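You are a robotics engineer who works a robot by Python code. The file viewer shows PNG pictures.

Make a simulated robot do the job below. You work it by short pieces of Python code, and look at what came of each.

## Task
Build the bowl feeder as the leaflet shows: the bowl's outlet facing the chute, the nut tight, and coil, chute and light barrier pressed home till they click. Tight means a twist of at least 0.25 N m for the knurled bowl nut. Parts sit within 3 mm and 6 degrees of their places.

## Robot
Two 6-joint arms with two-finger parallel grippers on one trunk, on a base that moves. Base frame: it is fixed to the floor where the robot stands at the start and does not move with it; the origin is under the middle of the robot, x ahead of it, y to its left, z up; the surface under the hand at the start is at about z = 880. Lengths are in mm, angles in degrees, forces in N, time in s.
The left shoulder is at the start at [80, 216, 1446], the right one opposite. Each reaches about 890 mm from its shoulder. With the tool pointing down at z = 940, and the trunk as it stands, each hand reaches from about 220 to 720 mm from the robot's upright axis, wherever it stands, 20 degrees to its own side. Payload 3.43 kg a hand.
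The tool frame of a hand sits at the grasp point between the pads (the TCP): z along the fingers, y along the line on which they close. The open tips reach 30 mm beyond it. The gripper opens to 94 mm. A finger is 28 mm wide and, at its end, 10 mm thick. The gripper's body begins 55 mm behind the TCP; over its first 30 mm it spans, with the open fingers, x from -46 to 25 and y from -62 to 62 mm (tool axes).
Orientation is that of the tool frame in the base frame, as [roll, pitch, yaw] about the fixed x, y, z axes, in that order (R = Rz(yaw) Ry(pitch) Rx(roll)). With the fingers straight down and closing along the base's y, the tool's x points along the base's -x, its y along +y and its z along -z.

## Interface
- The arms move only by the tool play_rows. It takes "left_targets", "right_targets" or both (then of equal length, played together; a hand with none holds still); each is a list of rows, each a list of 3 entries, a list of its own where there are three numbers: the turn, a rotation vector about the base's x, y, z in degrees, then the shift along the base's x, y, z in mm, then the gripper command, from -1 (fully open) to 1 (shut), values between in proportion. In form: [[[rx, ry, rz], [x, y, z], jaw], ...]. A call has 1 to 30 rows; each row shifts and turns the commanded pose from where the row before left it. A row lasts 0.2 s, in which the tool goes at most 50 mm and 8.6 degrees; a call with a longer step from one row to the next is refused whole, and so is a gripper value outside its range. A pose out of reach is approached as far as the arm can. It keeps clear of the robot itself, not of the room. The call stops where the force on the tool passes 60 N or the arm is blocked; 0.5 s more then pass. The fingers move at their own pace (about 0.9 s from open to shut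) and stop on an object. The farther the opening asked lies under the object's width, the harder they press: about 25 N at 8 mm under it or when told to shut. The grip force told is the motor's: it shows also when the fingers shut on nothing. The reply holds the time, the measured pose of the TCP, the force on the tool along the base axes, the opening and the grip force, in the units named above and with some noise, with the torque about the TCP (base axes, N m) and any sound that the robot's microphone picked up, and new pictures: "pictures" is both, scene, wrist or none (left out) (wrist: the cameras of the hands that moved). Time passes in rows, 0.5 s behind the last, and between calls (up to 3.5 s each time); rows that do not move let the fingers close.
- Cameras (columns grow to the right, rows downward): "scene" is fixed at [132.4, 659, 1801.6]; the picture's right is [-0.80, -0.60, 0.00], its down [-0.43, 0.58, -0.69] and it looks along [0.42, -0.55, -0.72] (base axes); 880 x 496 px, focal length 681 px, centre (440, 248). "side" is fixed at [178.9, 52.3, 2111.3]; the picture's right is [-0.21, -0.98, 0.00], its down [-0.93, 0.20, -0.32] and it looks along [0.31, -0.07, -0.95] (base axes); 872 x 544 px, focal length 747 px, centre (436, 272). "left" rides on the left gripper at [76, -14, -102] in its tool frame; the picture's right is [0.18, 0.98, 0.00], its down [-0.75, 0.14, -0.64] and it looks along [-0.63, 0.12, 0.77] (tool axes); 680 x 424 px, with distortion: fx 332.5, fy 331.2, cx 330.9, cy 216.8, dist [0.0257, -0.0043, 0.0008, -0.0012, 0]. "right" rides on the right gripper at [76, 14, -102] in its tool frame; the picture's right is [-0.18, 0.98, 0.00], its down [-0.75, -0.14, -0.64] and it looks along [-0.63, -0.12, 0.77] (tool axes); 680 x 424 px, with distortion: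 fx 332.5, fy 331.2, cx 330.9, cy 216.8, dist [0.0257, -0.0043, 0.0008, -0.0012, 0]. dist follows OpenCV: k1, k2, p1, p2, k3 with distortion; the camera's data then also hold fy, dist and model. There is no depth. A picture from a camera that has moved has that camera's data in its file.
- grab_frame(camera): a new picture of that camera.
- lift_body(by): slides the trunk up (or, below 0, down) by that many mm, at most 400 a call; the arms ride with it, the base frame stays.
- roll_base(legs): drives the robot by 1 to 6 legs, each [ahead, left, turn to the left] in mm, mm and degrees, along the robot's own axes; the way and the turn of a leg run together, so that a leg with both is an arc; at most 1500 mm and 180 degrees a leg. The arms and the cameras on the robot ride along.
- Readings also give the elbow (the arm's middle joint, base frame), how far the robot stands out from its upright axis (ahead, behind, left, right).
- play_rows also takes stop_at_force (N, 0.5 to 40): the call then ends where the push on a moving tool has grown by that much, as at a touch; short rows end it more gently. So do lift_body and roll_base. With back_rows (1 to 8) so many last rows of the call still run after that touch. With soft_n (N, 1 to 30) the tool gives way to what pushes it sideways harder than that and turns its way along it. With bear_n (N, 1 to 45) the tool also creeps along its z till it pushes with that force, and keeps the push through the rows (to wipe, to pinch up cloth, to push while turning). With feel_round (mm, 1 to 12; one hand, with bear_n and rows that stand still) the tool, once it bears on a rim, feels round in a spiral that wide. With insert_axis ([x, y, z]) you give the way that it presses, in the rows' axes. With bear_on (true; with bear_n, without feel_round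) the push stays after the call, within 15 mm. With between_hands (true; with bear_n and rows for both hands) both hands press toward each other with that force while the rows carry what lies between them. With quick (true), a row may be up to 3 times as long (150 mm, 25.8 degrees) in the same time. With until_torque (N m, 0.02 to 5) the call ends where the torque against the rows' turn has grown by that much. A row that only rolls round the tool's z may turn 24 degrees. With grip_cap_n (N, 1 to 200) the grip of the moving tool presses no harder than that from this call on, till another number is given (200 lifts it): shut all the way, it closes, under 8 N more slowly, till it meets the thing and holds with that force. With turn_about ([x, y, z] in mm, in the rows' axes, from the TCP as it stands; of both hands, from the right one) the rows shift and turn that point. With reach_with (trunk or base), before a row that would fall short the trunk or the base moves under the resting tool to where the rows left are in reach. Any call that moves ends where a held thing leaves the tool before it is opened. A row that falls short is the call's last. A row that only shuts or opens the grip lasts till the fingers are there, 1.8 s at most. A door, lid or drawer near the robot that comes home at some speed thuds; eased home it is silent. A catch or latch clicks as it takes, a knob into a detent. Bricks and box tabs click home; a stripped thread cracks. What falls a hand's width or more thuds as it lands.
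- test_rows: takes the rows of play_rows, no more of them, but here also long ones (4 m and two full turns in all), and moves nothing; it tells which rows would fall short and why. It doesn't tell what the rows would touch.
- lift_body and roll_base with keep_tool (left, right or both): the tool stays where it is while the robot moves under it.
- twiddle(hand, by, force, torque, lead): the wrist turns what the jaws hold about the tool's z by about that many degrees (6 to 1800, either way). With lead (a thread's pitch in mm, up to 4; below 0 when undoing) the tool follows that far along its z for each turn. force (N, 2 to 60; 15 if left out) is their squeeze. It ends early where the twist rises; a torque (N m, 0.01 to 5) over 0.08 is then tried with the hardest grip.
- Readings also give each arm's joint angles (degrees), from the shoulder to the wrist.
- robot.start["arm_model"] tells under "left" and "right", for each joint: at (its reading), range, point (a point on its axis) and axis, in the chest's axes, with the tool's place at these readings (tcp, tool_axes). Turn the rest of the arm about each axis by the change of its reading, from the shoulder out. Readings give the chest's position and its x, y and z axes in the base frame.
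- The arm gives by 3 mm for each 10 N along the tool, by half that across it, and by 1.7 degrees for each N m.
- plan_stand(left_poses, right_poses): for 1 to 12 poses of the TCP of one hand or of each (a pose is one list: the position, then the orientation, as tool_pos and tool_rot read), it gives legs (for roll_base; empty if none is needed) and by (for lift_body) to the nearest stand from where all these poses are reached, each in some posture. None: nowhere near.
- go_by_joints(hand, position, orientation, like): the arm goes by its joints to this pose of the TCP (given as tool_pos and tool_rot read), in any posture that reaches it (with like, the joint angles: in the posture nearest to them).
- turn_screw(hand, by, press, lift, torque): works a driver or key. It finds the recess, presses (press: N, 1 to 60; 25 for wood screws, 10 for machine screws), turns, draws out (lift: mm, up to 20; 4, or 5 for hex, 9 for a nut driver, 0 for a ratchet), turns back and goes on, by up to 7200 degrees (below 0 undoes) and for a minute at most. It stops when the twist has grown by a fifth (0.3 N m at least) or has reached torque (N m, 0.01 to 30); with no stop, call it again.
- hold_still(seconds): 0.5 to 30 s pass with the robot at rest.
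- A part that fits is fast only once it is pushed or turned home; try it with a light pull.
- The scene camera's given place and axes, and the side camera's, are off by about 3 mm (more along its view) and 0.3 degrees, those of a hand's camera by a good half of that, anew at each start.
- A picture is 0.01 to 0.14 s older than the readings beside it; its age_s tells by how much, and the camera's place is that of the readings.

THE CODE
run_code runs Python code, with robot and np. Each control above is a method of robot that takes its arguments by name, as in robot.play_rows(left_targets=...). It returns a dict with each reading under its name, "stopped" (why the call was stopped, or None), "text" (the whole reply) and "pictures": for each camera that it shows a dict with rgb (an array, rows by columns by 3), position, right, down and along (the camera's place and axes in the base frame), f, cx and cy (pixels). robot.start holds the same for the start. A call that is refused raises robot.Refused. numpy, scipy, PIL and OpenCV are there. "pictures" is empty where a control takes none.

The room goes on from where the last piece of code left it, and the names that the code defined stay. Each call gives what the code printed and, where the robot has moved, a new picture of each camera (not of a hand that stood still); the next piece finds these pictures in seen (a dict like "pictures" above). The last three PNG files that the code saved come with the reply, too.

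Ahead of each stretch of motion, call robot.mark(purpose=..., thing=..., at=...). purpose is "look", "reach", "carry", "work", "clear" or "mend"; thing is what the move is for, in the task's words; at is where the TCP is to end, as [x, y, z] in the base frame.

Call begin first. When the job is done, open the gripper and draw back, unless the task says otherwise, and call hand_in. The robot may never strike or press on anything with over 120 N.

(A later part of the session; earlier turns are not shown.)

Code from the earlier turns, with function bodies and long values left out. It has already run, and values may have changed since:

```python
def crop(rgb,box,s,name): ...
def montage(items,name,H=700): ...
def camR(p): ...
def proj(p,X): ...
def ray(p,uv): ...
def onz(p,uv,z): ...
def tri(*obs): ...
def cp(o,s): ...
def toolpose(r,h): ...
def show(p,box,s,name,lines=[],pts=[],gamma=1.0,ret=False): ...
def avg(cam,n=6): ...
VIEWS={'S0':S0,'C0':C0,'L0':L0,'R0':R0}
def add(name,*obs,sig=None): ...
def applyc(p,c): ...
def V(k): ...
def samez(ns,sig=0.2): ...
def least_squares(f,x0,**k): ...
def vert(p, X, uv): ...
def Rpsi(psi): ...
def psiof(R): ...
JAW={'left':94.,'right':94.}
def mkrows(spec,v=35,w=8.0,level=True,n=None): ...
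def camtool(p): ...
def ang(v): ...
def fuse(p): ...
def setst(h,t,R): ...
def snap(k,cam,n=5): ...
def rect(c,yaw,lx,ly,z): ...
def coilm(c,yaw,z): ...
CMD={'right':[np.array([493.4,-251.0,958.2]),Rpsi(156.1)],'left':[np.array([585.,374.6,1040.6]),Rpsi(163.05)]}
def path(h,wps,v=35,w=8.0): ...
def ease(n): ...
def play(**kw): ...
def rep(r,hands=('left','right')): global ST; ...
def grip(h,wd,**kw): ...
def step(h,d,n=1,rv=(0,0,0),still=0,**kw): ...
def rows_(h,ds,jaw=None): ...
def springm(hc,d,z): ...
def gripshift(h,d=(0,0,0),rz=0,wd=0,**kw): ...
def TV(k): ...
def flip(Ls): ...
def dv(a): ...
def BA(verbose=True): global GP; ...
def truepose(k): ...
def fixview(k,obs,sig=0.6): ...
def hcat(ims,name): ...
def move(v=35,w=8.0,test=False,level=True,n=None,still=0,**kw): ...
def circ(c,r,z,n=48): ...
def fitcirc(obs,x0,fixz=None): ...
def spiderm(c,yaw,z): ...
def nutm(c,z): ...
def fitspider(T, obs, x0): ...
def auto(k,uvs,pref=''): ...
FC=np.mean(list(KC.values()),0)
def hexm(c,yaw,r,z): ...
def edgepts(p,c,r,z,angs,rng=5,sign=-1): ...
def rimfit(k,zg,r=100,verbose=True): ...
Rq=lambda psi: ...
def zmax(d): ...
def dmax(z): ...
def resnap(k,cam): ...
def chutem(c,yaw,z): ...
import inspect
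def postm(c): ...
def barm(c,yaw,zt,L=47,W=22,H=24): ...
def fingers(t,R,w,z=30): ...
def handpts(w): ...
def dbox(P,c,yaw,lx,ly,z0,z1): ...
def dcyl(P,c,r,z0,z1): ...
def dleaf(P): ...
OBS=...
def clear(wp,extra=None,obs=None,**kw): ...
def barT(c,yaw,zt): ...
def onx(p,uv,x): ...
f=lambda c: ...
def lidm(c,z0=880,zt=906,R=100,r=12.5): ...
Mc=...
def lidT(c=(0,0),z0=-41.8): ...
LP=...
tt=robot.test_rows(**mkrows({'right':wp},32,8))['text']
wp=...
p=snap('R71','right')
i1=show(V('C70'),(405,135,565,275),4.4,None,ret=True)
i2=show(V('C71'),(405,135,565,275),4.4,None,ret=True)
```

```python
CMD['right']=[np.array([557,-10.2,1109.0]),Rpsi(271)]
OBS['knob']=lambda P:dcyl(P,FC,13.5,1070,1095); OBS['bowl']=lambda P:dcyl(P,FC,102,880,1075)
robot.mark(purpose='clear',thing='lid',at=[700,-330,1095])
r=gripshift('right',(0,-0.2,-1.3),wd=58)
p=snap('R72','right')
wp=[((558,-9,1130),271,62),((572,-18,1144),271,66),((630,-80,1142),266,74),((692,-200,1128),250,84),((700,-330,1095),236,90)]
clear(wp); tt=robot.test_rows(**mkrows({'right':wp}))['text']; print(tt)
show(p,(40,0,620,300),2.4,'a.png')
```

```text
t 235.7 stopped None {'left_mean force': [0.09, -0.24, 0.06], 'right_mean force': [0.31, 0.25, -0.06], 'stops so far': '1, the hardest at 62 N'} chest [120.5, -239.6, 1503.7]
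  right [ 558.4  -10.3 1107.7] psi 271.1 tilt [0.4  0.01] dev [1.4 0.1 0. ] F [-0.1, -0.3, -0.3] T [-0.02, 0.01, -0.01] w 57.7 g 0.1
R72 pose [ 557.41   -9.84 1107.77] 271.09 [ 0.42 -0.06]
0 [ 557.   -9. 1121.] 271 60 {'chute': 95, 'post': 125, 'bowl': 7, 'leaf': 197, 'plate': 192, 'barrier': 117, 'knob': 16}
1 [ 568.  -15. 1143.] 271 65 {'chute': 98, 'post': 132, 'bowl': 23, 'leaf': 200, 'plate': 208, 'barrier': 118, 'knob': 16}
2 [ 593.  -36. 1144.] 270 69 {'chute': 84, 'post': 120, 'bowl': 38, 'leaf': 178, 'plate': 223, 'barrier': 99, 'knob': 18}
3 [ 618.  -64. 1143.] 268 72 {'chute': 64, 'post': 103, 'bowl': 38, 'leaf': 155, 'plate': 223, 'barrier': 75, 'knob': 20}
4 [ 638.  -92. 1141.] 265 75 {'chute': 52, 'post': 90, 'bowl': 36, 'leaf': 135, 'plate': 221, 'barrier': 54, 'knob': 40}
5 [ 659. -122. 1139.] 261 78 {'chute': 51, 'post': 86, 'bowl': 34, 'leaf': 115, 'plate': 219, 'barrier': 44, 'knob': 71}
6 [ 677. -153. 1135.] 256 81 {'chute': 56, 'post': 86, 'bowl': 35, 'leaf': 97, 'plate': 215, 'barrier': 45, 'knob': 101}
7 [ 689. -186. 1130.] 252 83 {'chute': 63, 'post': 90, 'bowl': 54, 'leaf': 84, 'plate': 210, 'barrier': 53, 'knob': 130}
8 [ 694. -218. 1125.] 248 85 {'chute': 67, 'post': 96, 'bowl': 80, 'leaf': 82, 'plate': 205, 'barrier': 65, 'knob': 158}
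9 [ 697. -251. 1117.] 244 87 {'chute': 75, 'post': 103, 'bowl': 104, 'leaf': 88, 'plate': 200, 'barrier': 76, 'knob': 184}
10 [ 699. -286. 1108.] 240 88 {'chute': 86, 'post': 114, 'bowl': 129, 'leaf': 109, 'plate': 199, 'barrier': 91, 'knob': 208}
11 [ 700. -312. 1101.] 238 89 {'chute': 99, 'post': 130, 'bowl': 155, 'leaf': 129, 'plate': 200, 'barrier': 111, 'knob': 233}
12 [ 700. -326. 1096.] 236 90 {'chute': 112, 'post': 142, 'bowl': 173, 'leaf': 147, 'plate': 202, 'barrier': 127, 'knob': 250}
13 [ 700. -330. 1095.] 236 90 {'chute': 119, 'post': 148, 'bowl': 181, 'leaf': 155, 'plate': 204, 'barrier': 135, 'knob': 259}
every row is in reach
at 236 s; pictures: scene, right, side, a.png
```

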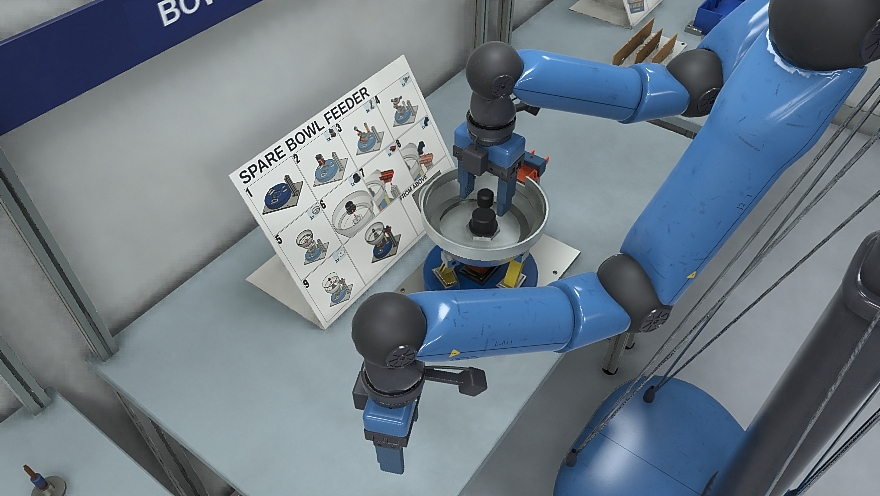

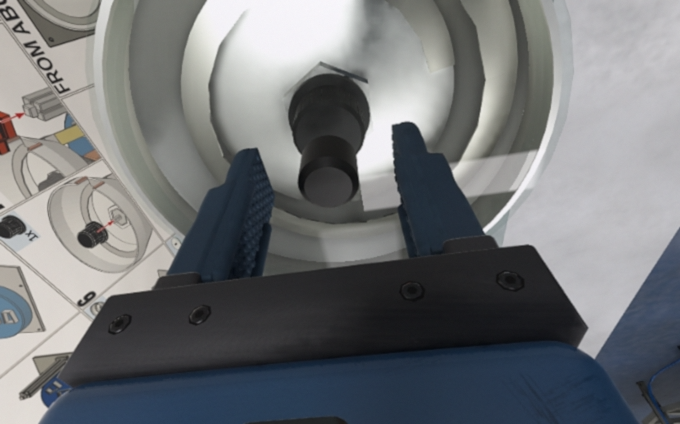

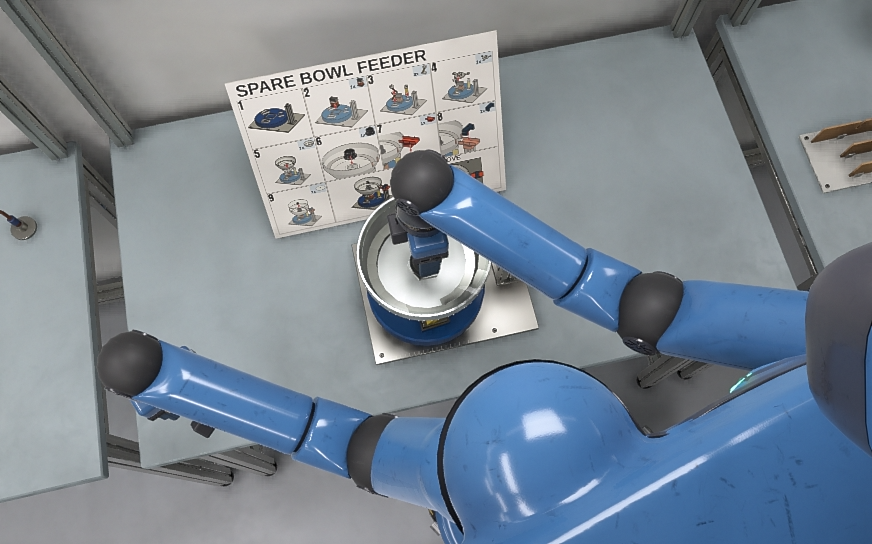

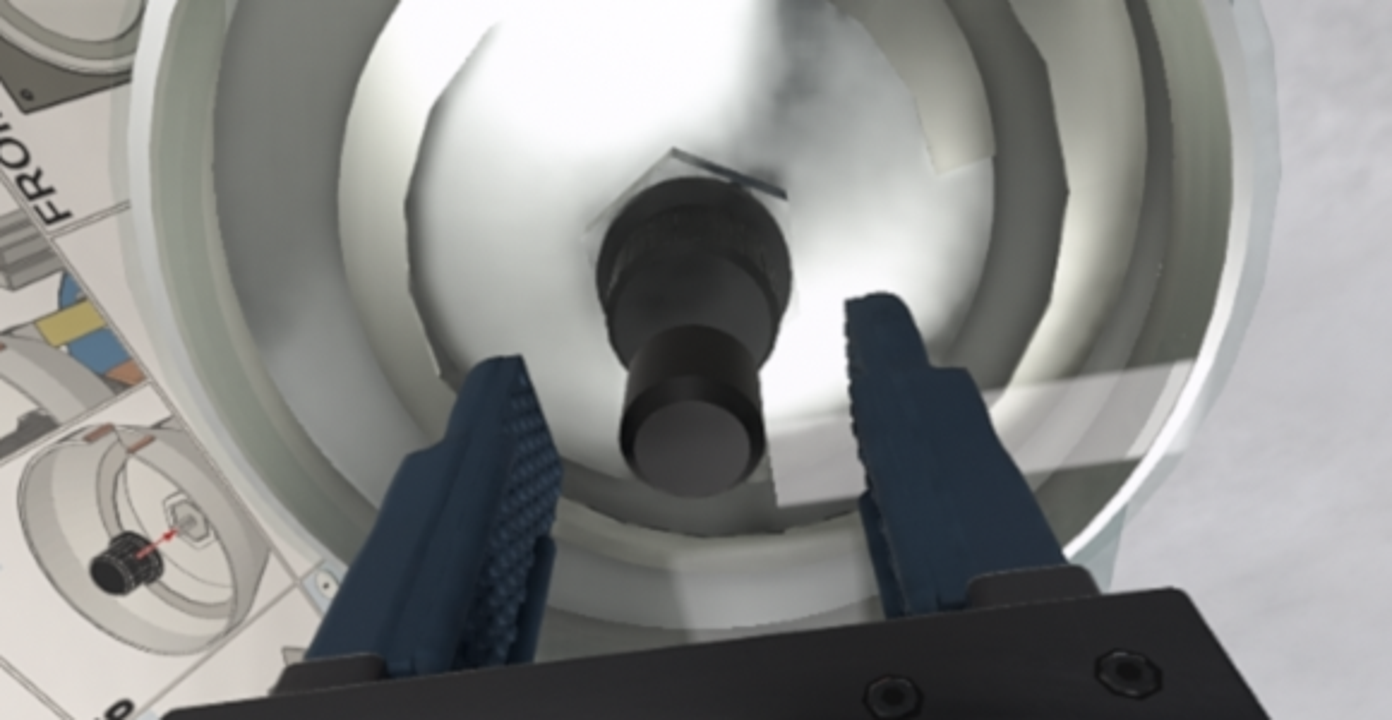

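```python
tt=robot.test_rows(**mkrows({'right':wp},28,8))['text']; print(tt)
r=move(right=wp,v=28)
p=snap('R73','right'); S=snap('S73','side'); C=snap('C73','scene')
ML=[circ(FC,10.5,1093.3),circ(FC,13,1073.7),circ(FC,101.5,1073.7)]
i1=show(S,(345,175,555,335),4,None,lines=ML+Mc,ret=True); i2=show(C,(405,135,565,295),4,None,lines=ML+Mc,ret=True); hcat([i1,i2],'a.png')
i1=show(S,(345,175,555,335),4,None,ret=True); i2=show(C,(405,135,565,295),4,None,ret=True); hcat([i1,i2],'b.png')
i1=show(V('S0'),(0,0,872,544),0.85,None,ret=True); i2=show(S,(0,0,872,544),0.85,None,ret=True); hcat([i1,i2],'c.png')
```

```text
every row is in reach
t 239.4 stopped None {'stops so far': '1, the hardest at 62 N'} chest [120.7, -239.6, 1503.7]
  right [ 698.1 -331.1 1095.1] psi 235.9 tilt [ 0.25 -0.17] dev [-1.9 -1.1  0.1] F [-0.4, -1.0, 0.4] T [0.0, 0.0, -0.02] w 89.3 g 0.0
R73 pose [ 697.69 -331.56 1094.73] 235.88 [ 0.26 -0.19]
at 239 s; pictures: scene, right, side, a.png, b.png, c.png
```

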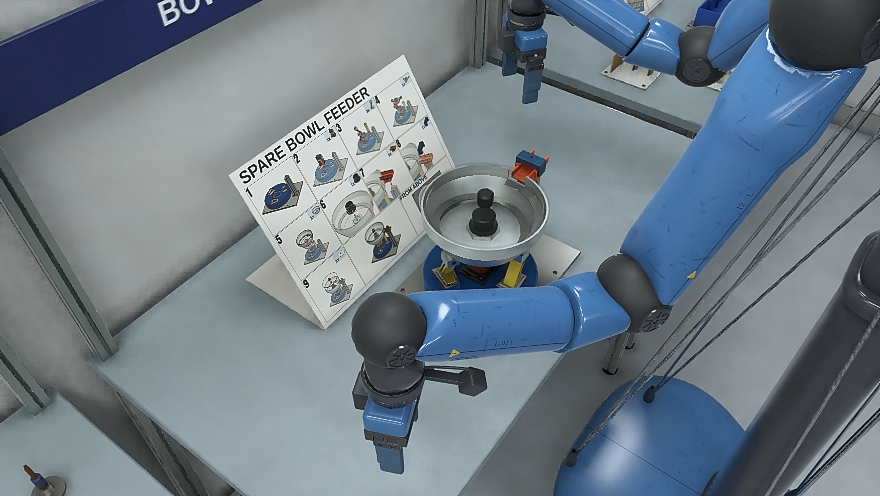

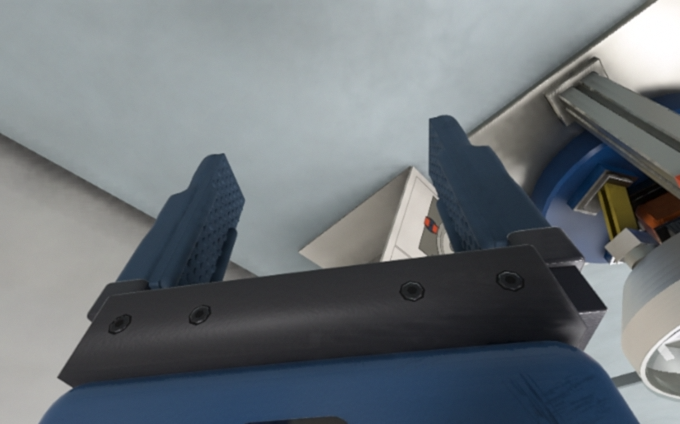

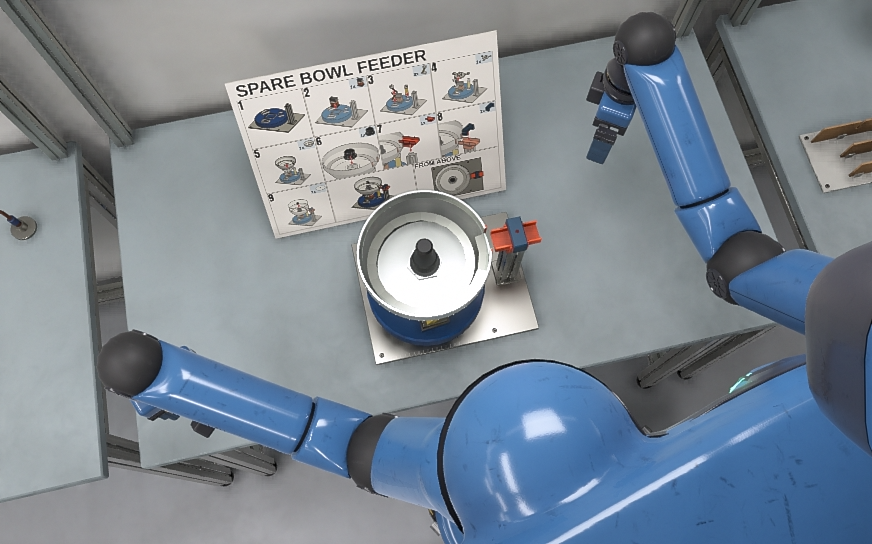

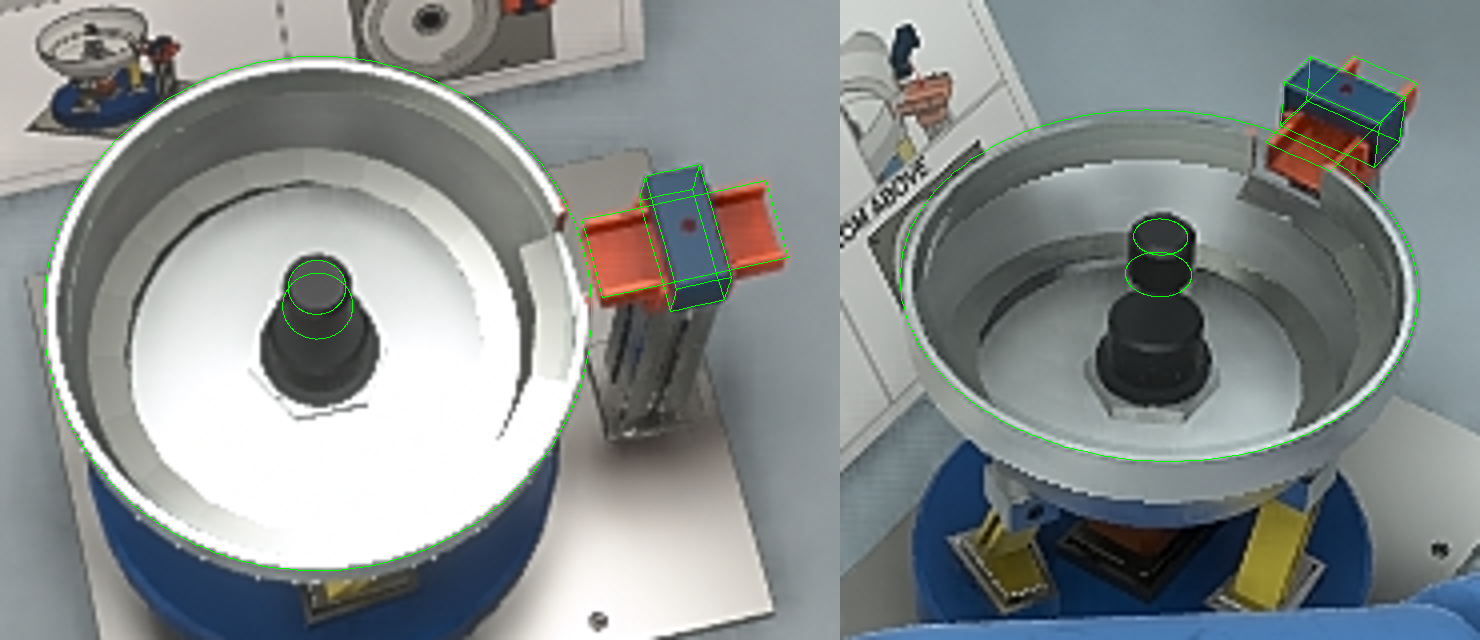

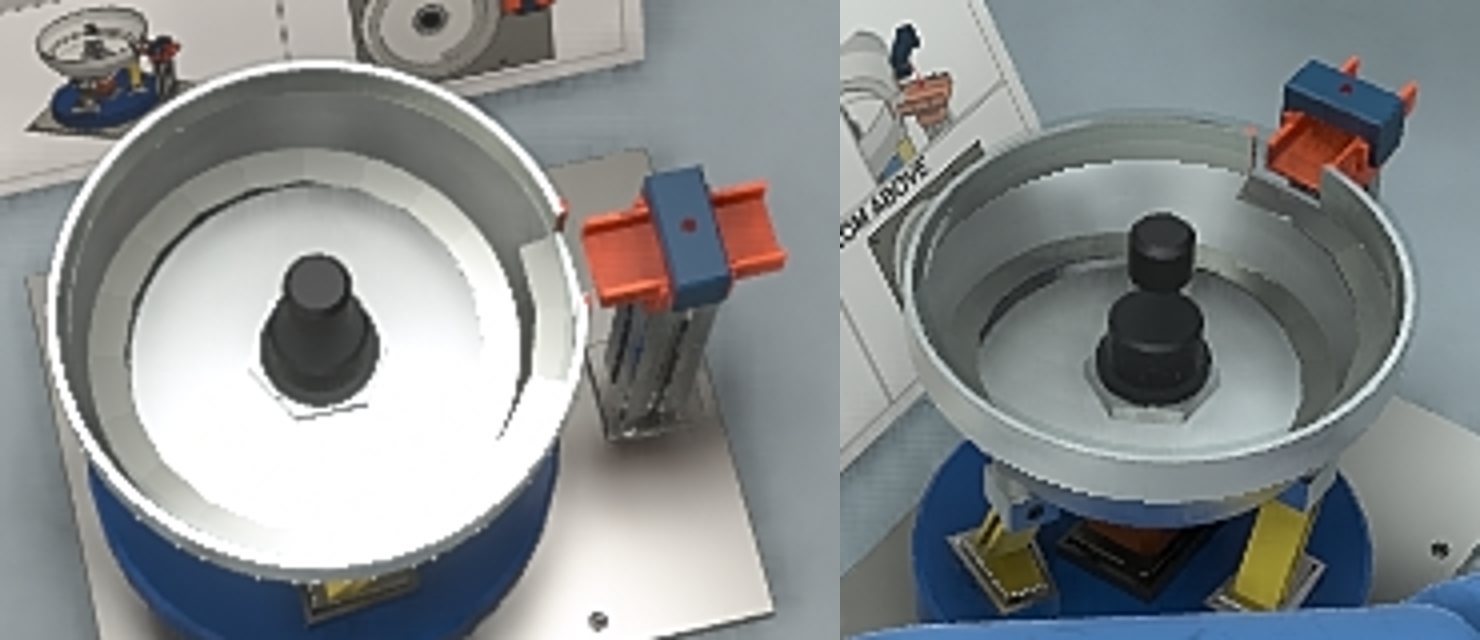

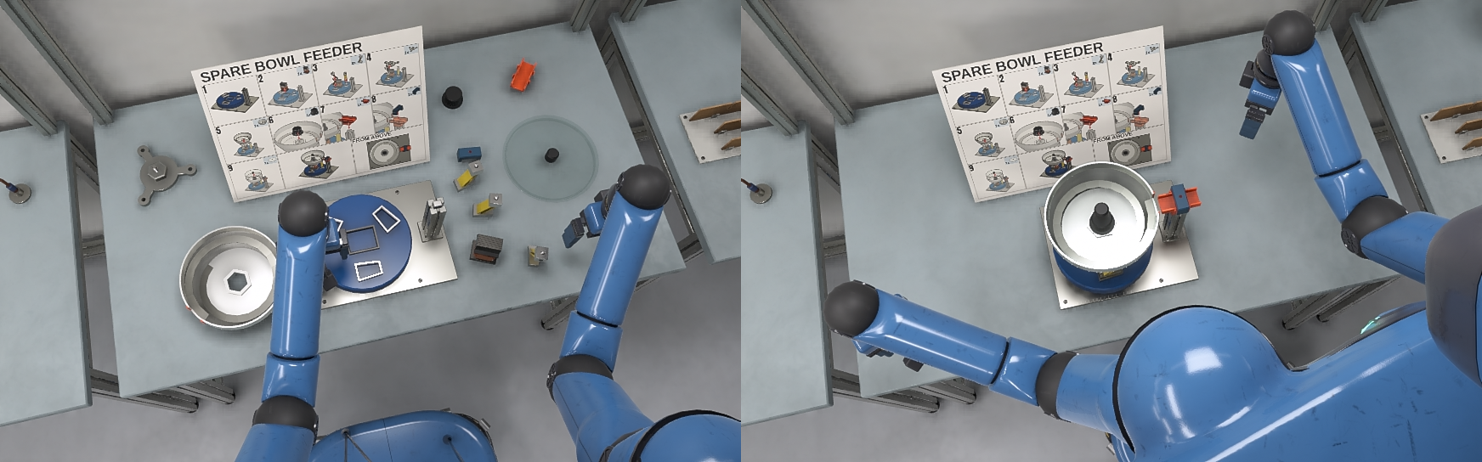

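Request:
hand_in()

```text
Handed in.
```

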